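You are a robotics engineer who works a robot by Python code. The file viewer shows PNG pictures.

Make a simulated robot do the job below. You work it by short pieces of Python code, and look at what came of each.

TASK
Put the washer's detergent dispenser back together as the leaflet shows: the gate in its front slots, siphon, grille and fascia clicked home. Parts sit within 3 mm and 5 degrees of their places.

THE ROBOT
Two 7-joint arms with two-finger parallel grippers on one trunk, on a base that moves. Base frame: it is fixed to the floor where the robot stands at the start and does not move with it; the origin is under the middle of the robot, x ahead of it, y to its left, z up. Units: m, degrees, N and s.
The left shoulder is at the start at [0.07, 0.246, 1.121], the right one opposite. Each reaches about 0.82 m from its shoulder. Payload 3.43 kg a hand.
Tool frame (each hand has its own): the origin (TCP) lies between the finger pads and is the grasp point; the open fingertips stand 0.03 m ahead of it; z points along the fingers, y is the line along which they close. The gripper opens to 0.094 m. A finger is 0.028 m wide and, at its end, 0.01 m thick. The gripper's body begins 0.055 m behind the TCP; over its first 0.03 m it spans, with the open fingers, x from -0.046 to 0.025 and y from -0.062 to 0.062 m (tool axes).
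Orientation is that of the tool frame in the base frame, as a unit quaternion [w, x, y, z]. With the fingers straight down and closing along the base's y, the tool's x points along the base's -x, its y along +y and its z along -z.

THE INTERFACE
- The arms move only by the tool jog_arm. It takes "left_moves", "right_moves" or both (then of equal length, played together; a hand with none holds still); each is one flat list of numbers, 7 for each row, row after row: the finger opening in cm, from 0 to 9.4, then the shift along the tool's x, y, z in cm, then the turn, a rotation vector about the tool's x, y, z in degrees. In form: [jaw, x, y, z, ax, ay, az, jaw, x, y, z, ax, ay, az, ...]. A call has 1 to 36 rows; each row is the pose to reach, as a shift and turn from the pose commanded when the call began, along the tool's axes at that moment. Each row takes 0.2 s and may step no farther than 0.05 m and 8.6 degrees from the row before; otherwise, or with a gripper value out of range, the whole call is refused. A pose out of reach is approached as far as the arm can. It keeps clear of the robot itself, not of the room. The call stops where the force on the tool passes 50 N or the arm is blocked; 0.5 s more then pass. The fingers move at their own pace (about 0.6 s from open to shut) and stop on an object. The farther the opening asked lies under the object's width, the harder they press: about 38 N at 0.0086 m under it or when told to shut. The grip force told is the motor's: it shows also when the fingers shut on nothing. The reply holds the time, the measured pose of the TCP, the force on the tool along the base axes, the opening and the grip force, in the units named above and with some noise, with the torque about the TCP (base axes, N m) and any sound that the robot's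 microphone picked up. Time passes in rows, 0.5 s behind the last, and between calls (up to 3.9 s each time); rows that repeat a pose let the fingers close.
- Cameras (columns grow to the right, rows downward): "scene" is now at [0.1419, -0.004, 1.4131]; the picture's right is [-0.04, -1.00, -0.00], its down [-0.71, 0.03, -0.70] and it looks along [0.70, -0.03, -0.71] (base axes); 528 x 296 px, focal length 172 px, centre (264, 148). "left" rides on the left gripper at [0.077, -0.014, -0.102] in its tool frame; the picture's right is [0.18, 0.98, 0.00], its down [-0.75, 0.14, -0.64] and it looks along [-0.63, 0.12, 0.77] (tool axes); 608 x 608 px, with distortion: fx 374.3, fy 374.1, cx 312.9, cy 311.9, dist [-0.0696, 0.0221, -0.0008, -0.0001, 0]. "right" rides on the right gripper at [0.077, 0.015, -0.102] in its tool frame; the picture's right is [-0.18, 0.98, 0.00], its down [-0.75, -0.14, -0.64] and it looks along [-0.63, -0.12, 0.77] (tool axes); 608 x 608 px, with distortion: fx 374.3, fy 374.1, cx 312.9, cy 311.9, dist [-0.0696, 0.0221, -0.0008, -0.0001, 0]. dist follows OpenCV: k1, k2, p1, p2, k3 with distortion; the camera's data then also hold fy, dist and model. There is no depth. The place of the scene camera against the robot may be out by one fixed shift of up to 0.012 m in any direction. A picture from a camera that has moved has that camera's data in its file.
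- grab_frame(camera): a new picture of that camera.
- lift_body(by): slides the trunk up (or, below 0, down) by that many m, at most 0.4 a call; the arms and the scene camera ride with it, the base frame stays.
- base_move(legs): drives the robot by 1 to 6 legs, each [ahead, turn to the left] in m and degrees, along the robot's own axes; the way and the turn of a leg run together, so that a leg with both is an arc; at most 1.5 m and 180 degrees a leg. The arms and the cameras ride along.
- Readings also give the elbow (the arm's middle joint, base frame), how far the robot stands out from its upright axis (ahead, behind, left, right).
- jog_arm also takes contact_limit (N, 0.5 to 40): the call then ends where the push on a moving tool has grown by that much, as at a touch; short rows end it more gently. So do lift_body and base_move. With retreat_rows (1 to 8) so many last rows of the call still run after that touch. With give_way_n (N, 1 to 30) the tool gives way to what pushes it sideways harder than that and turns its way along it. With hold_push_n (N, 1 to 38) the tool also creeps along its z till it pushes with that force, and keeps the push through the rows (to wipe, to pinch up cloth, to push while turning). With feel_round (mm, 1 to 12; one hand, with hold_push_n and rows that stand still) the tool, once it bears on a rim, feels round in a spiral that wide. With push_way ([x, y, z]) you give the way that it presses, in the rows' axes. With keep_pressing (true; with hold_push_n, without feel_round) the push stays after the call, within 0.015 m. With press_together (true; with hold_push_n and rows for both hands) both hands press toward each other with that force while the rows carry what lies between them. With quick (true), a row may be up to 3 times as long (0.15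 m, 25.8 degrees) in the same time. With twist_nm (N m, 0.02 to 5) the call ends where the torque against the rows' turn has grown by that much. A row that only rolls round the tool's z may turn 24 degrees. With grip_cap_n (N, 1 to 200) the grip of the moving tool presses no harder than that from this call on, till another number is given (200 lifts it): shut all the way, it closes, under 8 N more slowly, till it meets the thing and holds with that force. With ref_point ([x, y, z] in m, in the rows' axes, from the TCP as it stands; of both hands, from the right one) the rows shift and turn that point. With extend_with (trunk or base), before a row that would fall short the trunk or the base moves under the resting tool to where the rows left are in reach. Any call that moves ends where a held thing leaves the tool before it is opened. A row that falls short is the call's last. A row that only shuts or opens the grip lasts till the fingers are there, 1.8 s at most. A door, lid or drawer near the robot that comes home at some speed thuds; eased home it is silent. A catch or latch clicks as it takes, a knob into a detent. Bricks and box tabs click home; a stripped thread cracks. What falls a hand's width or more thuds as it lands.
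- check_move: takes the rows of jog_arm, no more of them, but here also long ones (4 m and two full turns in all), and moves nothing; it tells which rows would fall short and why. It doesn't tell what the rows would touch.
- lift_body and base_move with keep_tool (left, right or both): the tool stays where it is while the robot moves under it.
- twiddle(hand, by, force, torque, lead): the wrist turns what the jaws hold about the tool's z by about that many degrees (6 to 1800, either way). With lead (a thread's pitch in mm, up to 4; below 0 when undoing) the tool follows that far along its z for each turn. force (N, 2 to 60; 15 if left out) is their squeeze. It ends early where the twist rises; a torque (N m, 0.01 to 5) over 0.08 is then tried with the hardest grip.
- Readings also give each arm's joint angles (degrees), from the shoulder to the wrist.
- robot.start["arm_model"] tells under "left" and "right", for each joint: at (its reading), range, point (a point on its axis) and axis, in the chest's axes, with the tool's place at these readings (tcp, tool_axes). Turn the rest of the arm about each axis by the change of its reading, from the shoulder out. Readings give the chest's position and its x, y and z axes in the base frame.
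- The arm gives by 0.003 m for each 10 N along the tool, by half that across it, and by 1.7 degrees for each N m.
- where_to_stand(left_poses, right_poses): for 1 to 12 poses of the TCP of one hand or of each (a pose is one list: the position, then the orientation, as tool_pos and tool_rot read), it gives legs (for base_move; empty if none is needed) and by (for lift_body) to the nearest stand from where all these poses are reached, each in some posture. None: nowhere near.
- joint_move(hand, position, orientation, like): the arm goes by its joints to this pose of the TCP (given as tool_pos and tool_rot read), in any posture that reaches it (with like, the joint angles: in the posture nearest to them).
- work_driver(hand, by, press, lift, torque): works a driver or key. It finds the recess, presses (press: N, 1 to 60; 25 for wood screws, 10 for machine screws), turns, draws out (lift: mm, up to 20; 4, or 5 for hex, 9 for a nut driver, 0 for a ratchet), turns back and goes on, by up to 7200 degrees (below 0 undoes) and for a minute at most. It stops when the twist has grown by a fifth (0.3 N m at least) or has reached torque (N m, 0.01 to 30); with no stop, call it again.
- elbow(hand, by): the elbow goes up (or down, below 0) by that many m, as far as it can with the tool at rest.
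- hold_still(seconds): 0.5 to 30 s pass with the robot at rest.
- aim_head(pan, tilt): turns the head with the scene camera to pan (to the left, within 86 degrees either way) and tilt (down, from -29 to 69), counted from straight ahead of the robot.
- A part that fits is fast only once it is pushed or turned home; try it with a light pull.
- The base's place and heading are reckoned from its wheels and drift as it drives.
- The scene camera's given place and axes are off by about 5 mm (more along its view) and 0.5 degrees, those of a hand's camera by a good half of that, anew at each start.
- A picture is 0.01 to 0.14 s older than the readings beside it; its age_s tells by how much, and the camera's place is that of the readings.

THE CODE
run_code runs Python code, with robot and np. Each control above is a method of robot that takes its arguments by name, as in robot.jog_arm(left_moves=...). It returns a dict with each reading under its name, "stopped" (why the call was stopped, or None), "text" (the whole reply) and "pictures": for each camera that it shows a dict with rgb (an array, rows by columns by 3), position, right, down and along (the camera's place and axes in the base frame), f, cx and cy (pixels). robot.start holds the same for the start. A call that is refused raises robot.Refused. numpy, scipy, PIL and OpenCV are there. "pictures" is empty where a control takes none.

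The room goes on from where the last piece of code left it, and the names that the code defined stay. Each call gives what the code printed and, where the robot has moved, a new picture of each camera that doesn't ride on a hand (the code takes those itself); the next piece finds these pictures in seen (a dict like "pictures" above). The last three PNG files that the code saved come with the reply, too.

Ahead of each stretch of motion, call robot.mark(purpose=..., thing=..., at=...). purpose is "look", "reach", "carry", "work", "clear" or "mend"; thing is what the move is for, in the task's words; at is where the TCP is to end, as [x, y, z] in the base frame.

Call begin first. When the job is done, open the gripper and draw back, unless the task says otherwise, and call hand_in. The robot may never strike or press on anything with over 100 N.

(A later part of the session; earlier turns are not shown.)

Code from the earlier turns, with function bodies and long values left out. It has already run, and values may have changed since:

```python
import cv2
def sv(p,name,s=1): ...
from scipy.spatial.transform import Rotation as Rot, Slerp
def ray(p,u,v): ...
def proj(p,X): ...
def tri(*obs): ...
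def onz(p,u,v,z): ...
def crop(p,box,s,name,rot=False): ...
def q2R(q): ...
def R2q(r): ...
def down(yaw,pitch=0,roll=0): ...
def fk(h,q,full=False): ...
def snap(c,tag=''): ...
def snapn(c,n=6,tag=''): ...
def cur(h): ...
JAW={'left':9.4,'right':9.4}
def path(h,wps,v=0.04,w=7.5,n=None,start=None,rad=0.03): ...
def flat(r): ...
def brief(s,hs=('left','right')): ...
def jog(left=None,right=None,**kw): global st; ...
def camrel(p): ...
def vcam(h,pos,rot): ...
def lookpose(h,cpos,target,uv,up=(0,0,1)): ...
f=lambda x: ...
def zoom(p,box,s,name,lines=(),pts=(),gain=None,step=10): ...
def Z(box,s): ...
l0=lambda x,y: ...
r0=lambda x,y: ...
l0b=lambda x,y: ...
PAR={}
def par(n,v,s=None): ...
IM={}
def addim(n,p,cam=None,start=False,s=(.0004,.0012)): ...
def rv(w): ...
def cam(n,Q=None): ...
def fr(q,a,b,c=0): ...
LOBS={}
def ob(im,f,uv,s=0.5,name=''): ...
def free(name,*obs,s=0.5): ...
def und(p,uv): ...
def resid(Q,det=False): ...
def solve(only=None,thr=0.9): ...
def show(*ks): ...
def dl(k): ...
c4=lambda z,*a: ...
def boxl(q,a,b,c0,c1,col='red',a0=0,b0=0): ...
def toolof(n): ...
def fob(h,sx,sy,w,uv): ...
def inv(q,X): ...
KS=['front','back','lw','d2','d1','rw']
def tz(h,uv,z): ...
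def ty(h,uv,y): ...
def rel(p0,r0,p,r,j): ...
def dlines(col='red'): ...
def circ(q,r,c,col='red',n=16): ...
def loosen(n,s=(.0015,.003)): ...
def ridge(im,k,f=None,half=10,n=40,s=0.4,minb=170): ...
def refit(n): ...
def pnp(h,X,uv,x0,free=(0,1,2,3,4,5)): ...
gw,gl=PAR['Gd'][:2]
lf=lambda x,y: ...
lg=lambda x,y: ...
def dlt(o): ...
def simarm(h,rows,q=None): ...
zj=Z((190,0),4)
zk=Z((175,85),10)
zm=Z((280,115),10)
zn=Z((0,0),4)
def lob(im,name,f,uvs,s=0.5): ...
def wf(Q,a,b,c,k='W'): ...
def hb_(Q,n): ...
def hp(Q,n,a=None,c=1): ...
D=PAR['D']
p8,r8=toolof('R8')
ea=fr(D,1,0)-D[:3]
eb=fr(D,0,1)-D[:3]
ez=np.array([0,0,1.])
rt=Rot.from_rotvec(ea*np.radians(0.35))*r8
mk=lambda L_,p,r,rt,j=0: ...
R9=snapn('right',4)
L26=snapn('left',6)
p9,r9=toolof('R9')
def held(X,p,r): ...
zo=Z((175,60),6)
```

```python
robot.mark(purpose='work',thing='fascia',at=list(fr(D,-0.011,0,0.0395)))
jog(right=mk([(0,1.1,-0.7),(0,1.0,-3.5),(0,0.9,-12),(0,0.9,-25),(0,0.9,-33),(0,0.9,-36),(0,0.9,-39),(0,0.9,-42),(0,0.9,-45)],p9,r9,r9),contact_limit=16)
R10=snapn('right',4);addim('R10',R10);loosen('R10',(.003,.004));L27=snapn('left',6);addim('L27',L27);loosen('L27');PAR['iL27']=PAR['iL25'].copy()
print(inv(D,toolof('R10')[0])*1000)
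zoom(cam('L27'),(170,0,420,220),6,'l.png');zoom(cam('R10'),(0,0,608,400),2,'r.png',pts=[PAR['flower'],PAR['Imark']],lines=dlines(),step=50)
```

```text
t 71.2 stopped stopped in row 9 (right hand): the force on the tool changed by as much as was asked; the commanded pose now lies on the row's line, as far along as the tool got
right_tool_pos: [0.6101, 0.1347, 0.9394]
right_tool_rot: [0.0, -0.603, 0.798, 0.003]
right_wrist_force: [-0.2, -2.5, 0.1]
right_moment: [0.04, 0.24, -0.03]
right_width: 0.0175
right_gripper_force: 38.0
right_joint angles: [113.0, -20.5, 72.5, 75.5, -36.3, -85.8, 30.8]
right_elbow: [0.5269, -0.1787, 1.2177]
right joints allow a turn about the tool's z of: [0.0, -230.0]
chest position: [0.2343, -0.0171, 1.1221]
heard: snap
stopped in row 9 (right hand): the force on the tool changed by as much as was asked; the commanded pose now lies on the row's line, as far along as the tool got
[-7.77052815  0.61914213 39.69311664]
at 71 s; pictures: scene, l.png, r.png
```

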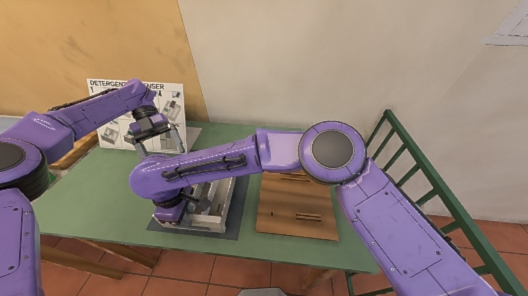

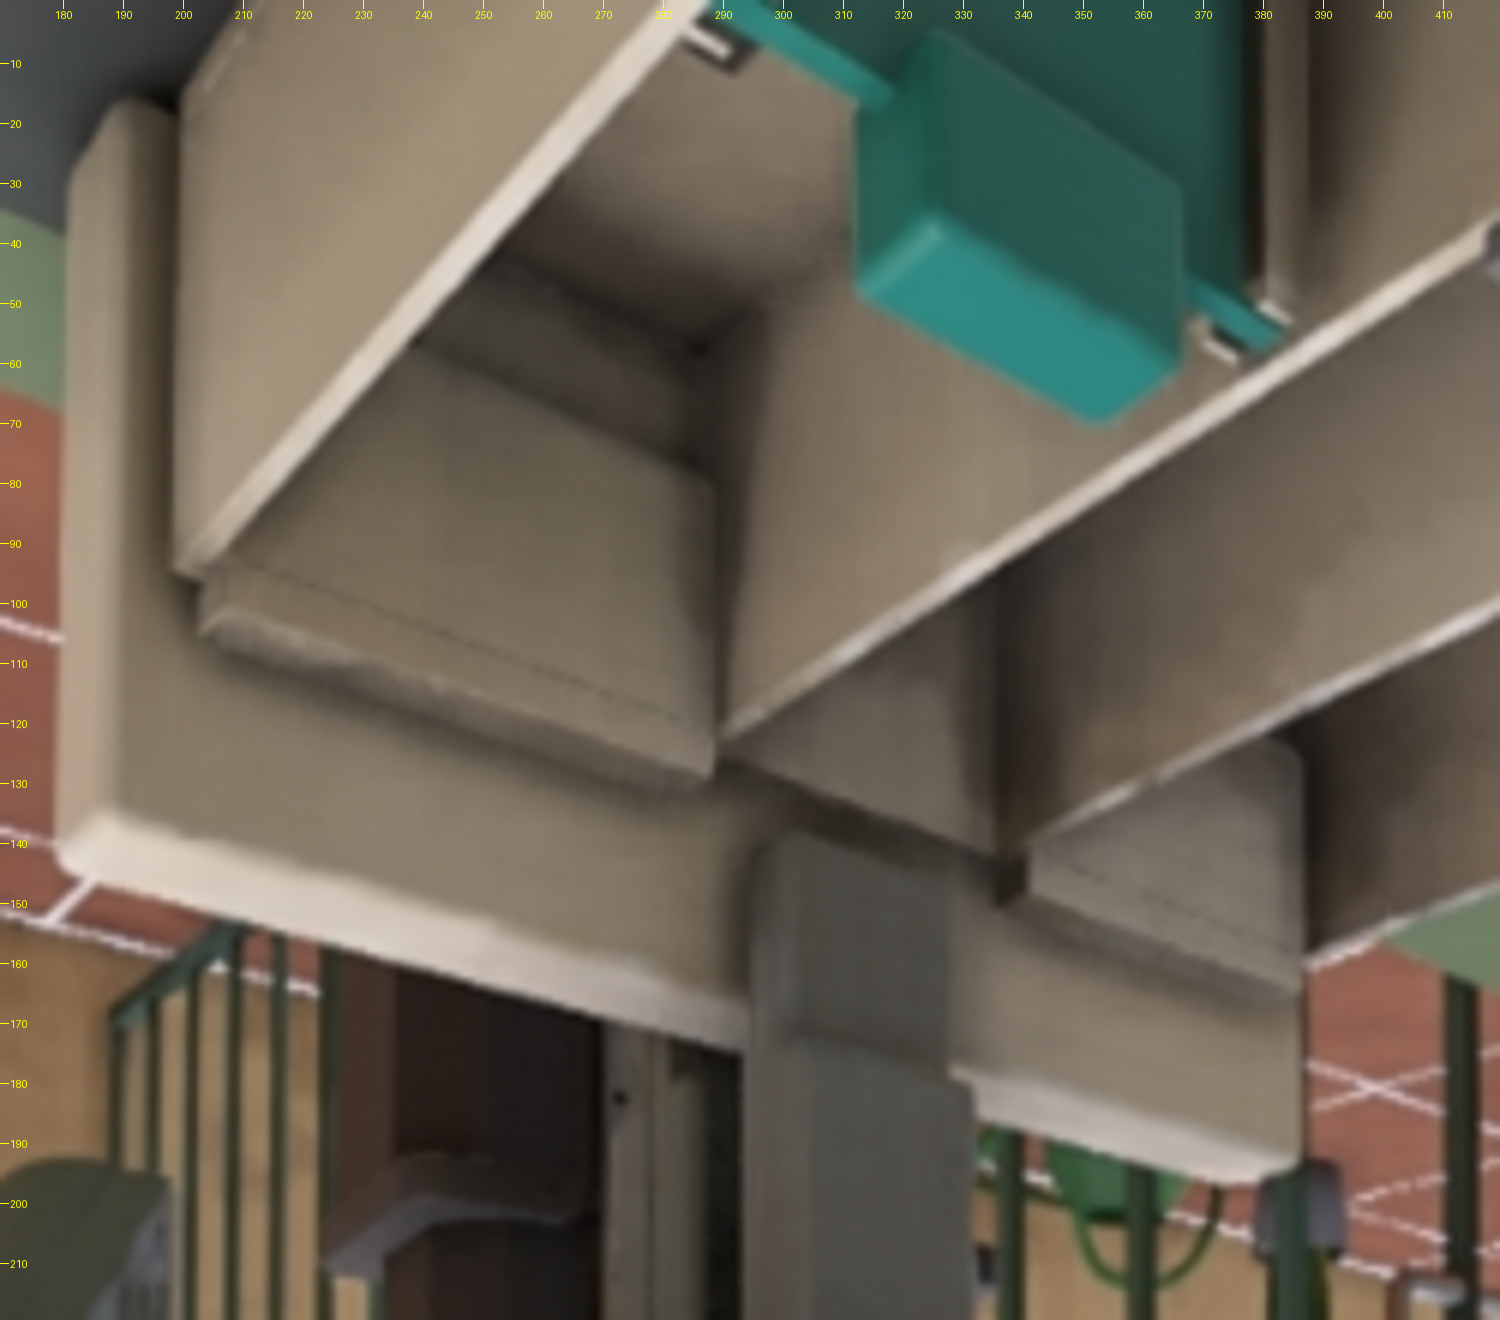

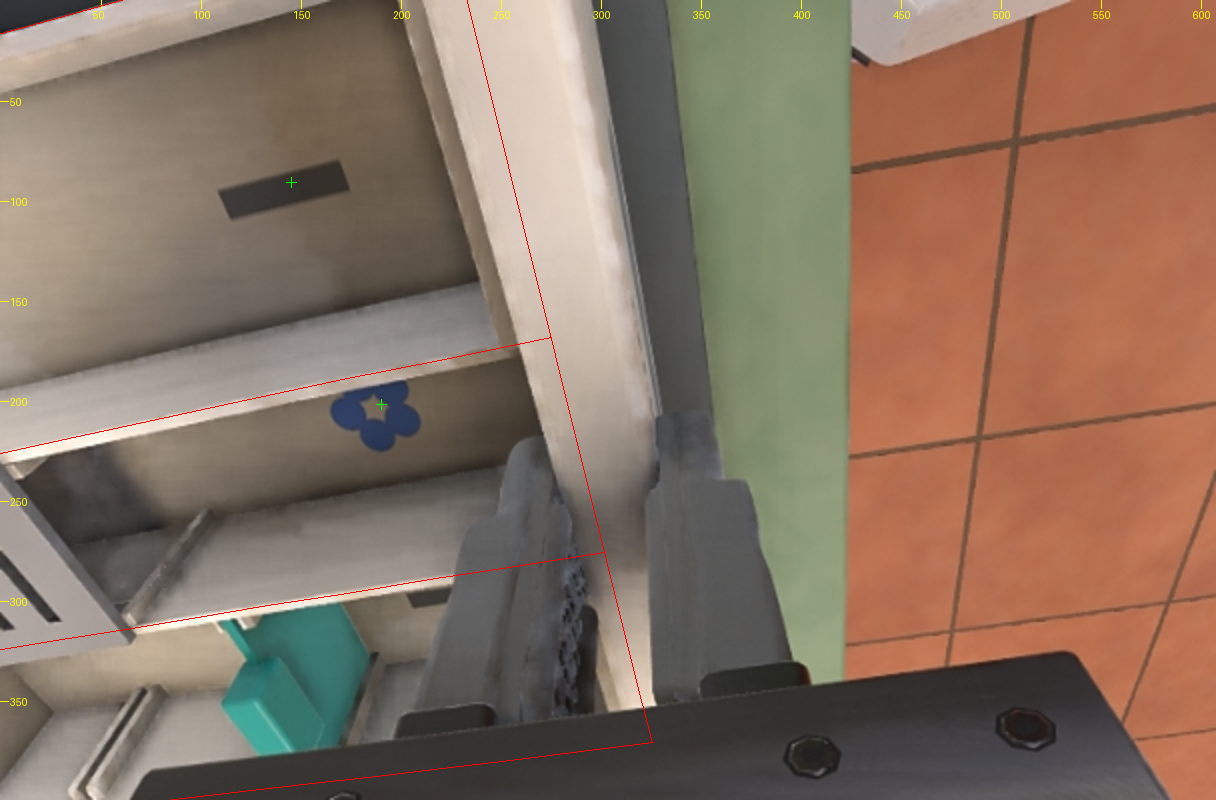

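```python
robot.mark(purpose='work',thing='fascia',at=list(fr(D,-0.011,0,0.043)))
jog(right=np.array([[0,0,0,z,0,0,0] for z in [-0.2,-0.35,-0.35,-0.35]]))
R11=snapn('right',4);L28=snapn('left',4)
for box in [(90,60,200,130),(100,290,200,370)]:
    a,b=[cv2.cvtColor(p['rgb'][box[1]:box[3],box[0]:box[2]],cv2.COLOR_RGB2GRAY).astype(np.float32) for p in (R10,R11)]
    print('drawer shift in the hand picture (px)',cv2.phaseCorrelate(a,b))
zoom(L28,(170,0,420,220),6,'l.png')
```

```text
t 72.0 stopped None
right_tool_pos: [0.6098, 0.1347, 0.9399]
right_tool_rot: [-0.001, -0.603, 0.798, 0.004]
right_wrist_force: [0.8, -1.3, -3.4]
right_mean force: [0.09, -0.54, -3.49]
right_moment: [0.04, 0.25, -0.03]
right_width: 0.0175
right_gripper_force: 38.3
right_joint angles: [113.2, -20.3, 72.7, 75.7, -35.9, -85.9, 30.8]
right_elbow: [0.5266, -0.1793, 1.22]
right joints allow a turn about the tool's z of: [10.0, -230.0]
chest position: [0.235, -0.0166, 1.1223]
drawer shift in the hand picture (px) ((0.11264809690182886, 0.003074074372278801), 0.9802792931044543)
drawer shift in the hand picture (px) ((0.26550370443906957, -0.2209227172709447), 0.9983703113794327)
at 72 s; pictures: scene, l.png
```

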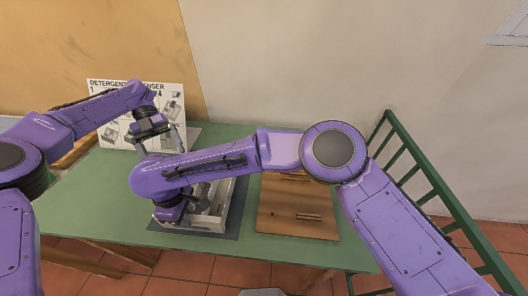

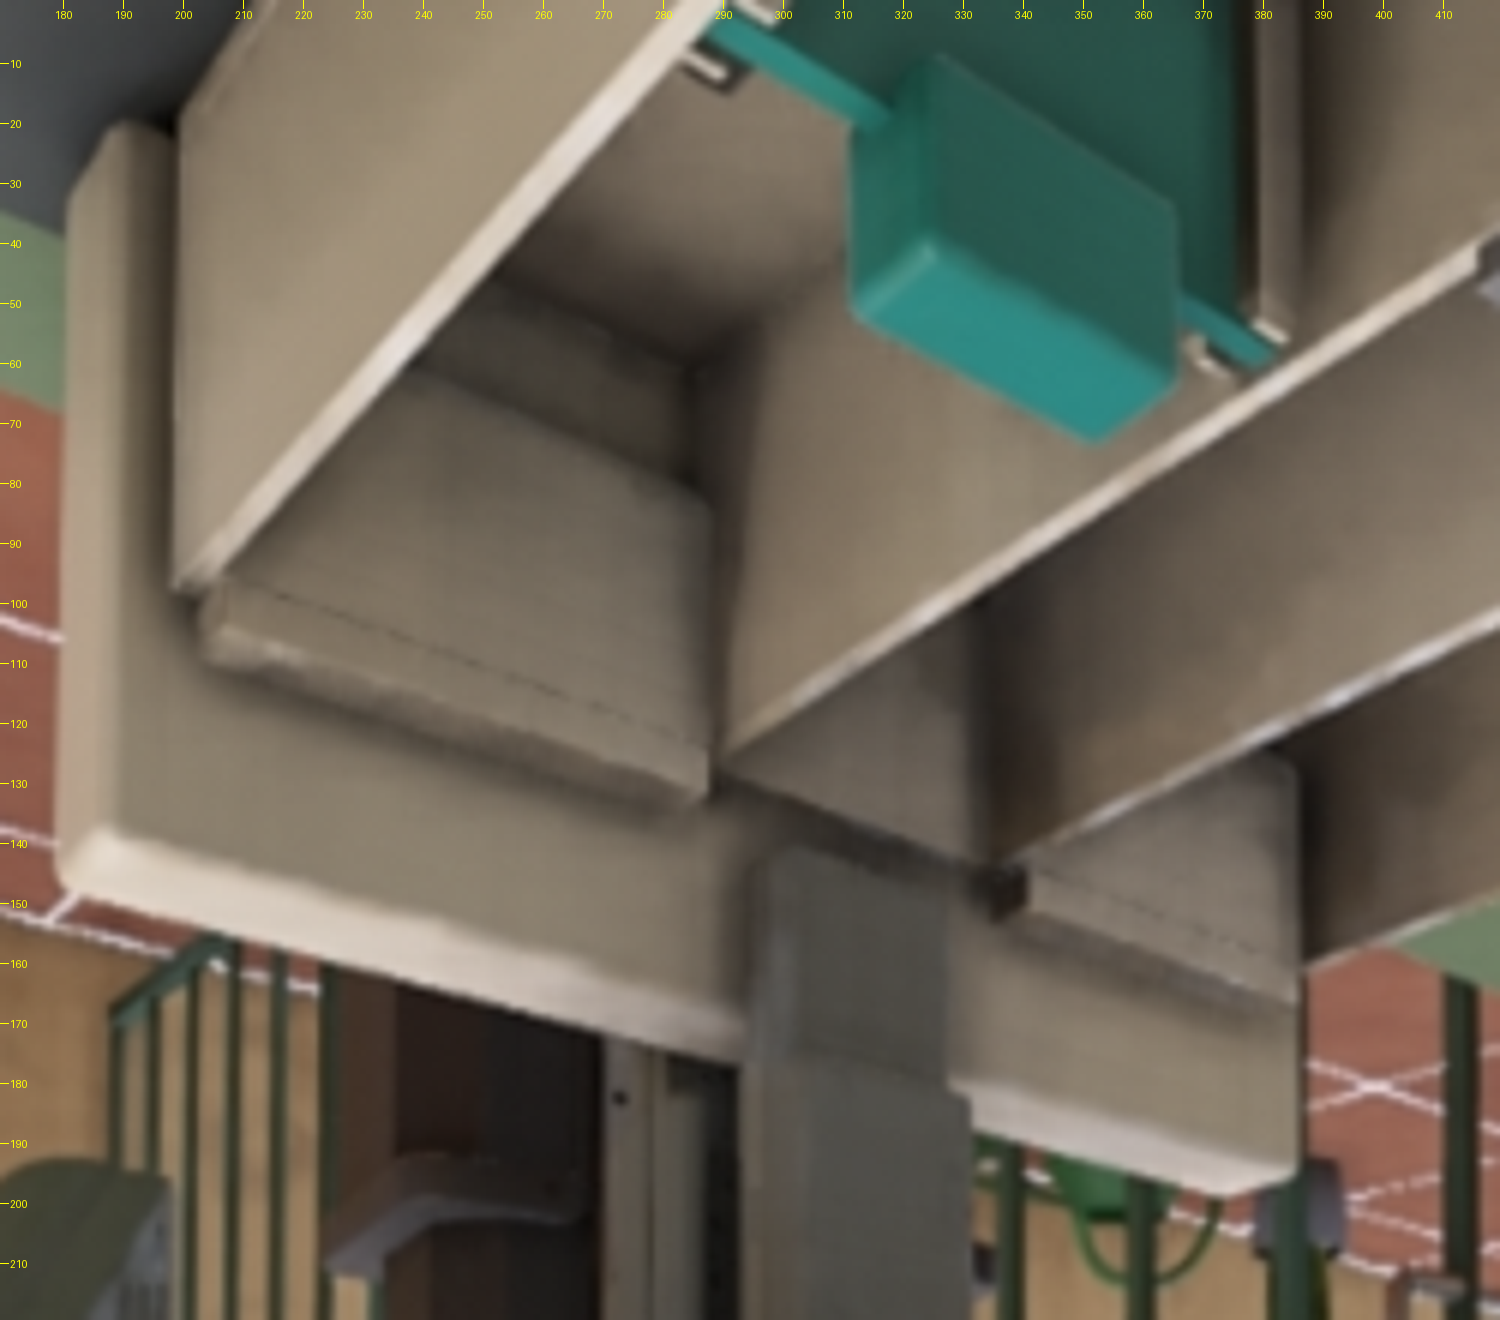

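```python
p0,r0_=cur('right');JAW['right']=4.5
rr=path('right',[(p0+[0,0,0.06],r0_,6.0),([0.60,-0.10,1.09],r0_,9.4)],v=0.035,start=(p0,r0_),rad=0.03)
rr=np.vstack([[0,0,0,0.35,0,0,0],[4.5,0,0,0.35,0,0,0],rr])
robot.mark(purpose='clear',thing='fascia',at=[0.60,-0.10,1.09])
jog(right=rr)
R12=snapn('right',4);addim('R12',R12);loosen('R12',(.003,.006));L29=snapn('left',4);addim('L29',L29);loosen('L29',(.003,.006));PAR['iL29']=PAR['iL25'].copy();S9=snapn('scene',4)
for i in range(2):
    [ridge('L29',k,minb=140) for k in KS[2:]];solve(['iL29'],thr=3)
qf=np.r_[fr(D,-0.011,0,0.0295),D[3]]
ls=boxl(qf,0.004,0.0324,-0.0239,-0.0239,a0=0.013,b0=0.0569)+boxl(qf,0.009,0.0995,0,0)+boxl(D,gl,gw,0.003,0.003,a0=0.1795,b0=-0.003)+boxl(D,0.0015,0.0324,-0.002,-0.002,a0=0.0984,b0=0.0569)
zoom(cam('L29'),(160,0,608,220),3,'l.png',lines=ls,step=50);crop(R12,(60,130,460,400),3,'r.png',True);zoom(S9,(80,70,350,250),5,'s.png',step=50)
```

```text
t 75.4 stopped None
right_tool_pos: [0.5978, -0.0987, 1.0912]
right_tool_rot: [0.004, -0.602, 0.798, 0.001]
right_wrist_force: [0.2, -0.3, -0.7]
right_moment: [0.02, -0.02, -0.03]
right_width: 0.092
right_gripper_force: 0.0
right_joint angles: [130.2, 27.4, 77.9, 111.3, -22.6, -102.2, 28.1]
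right_elbow: [0.4636, -0.4067, 1.2947]
right joints allow a turn about the tool's z of: [190.0, -250.0]
chest position: [0.2348, -0.0167, 1.1229]
rms 0.329
rms 0.327
at 75 s; pictures: scene, l.png, r.png, s.png
```

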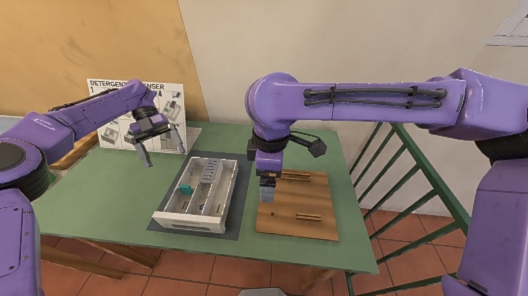

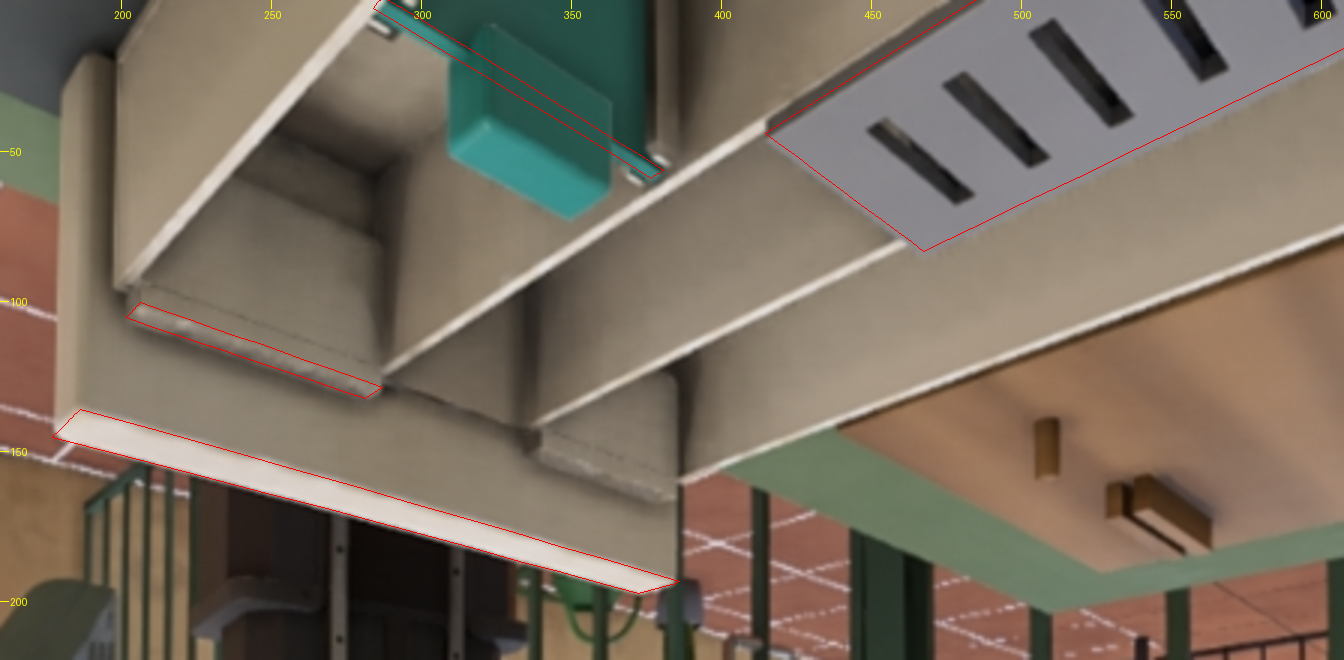

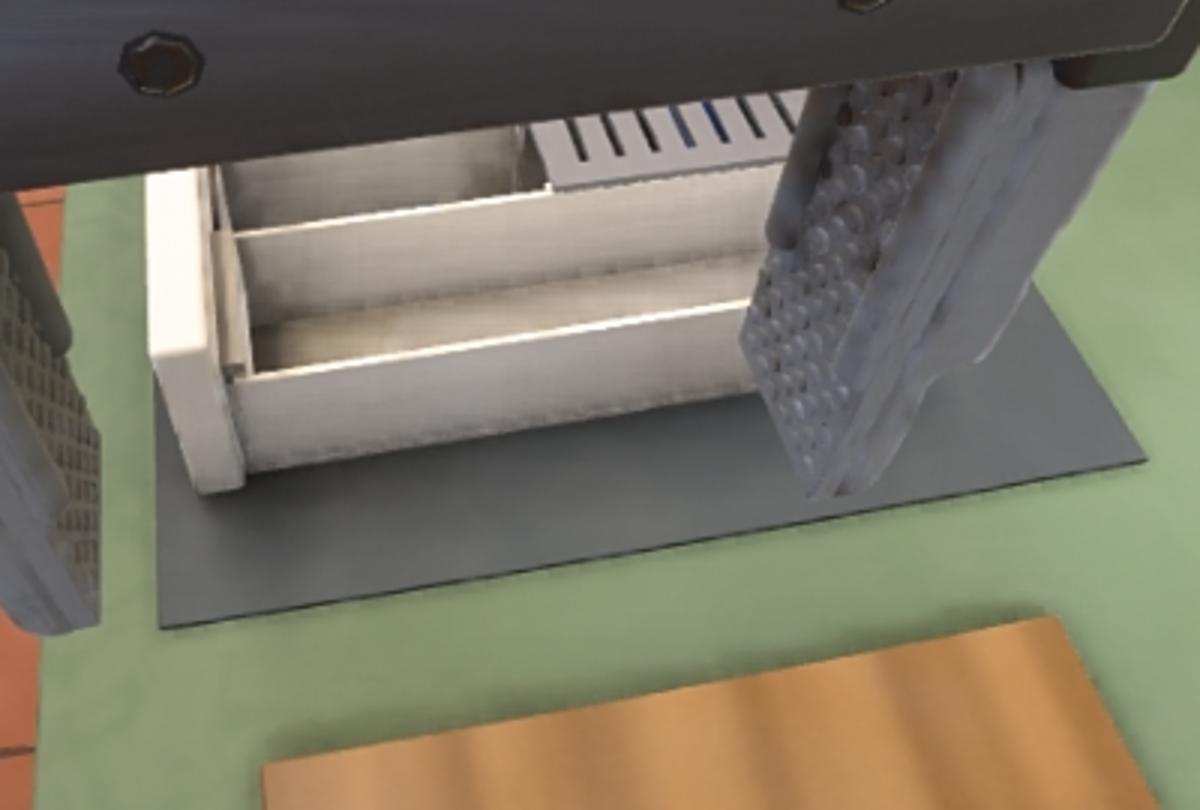

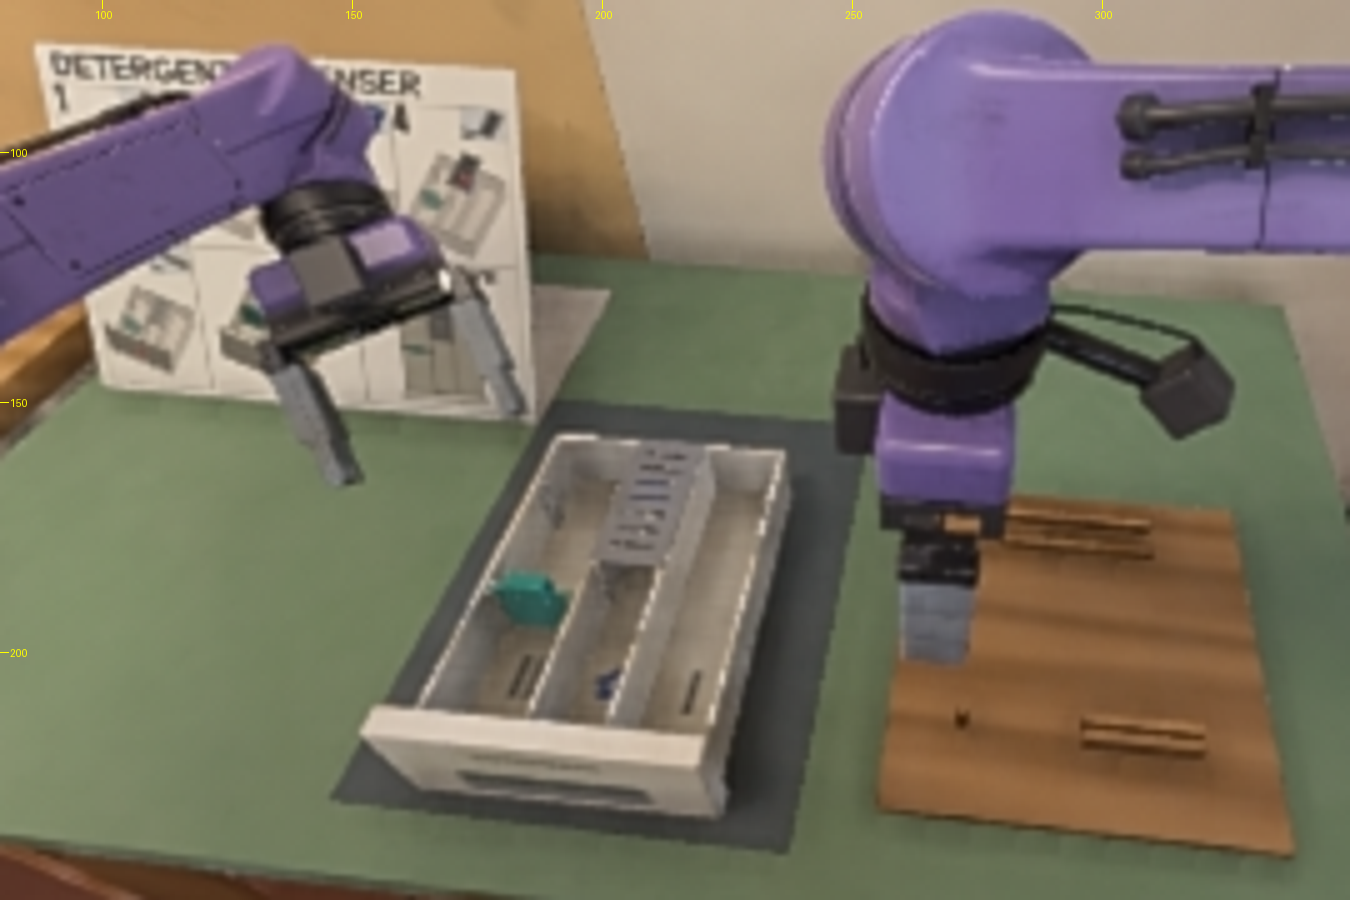

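Request:
hand_in()

```text
Handed in.
```

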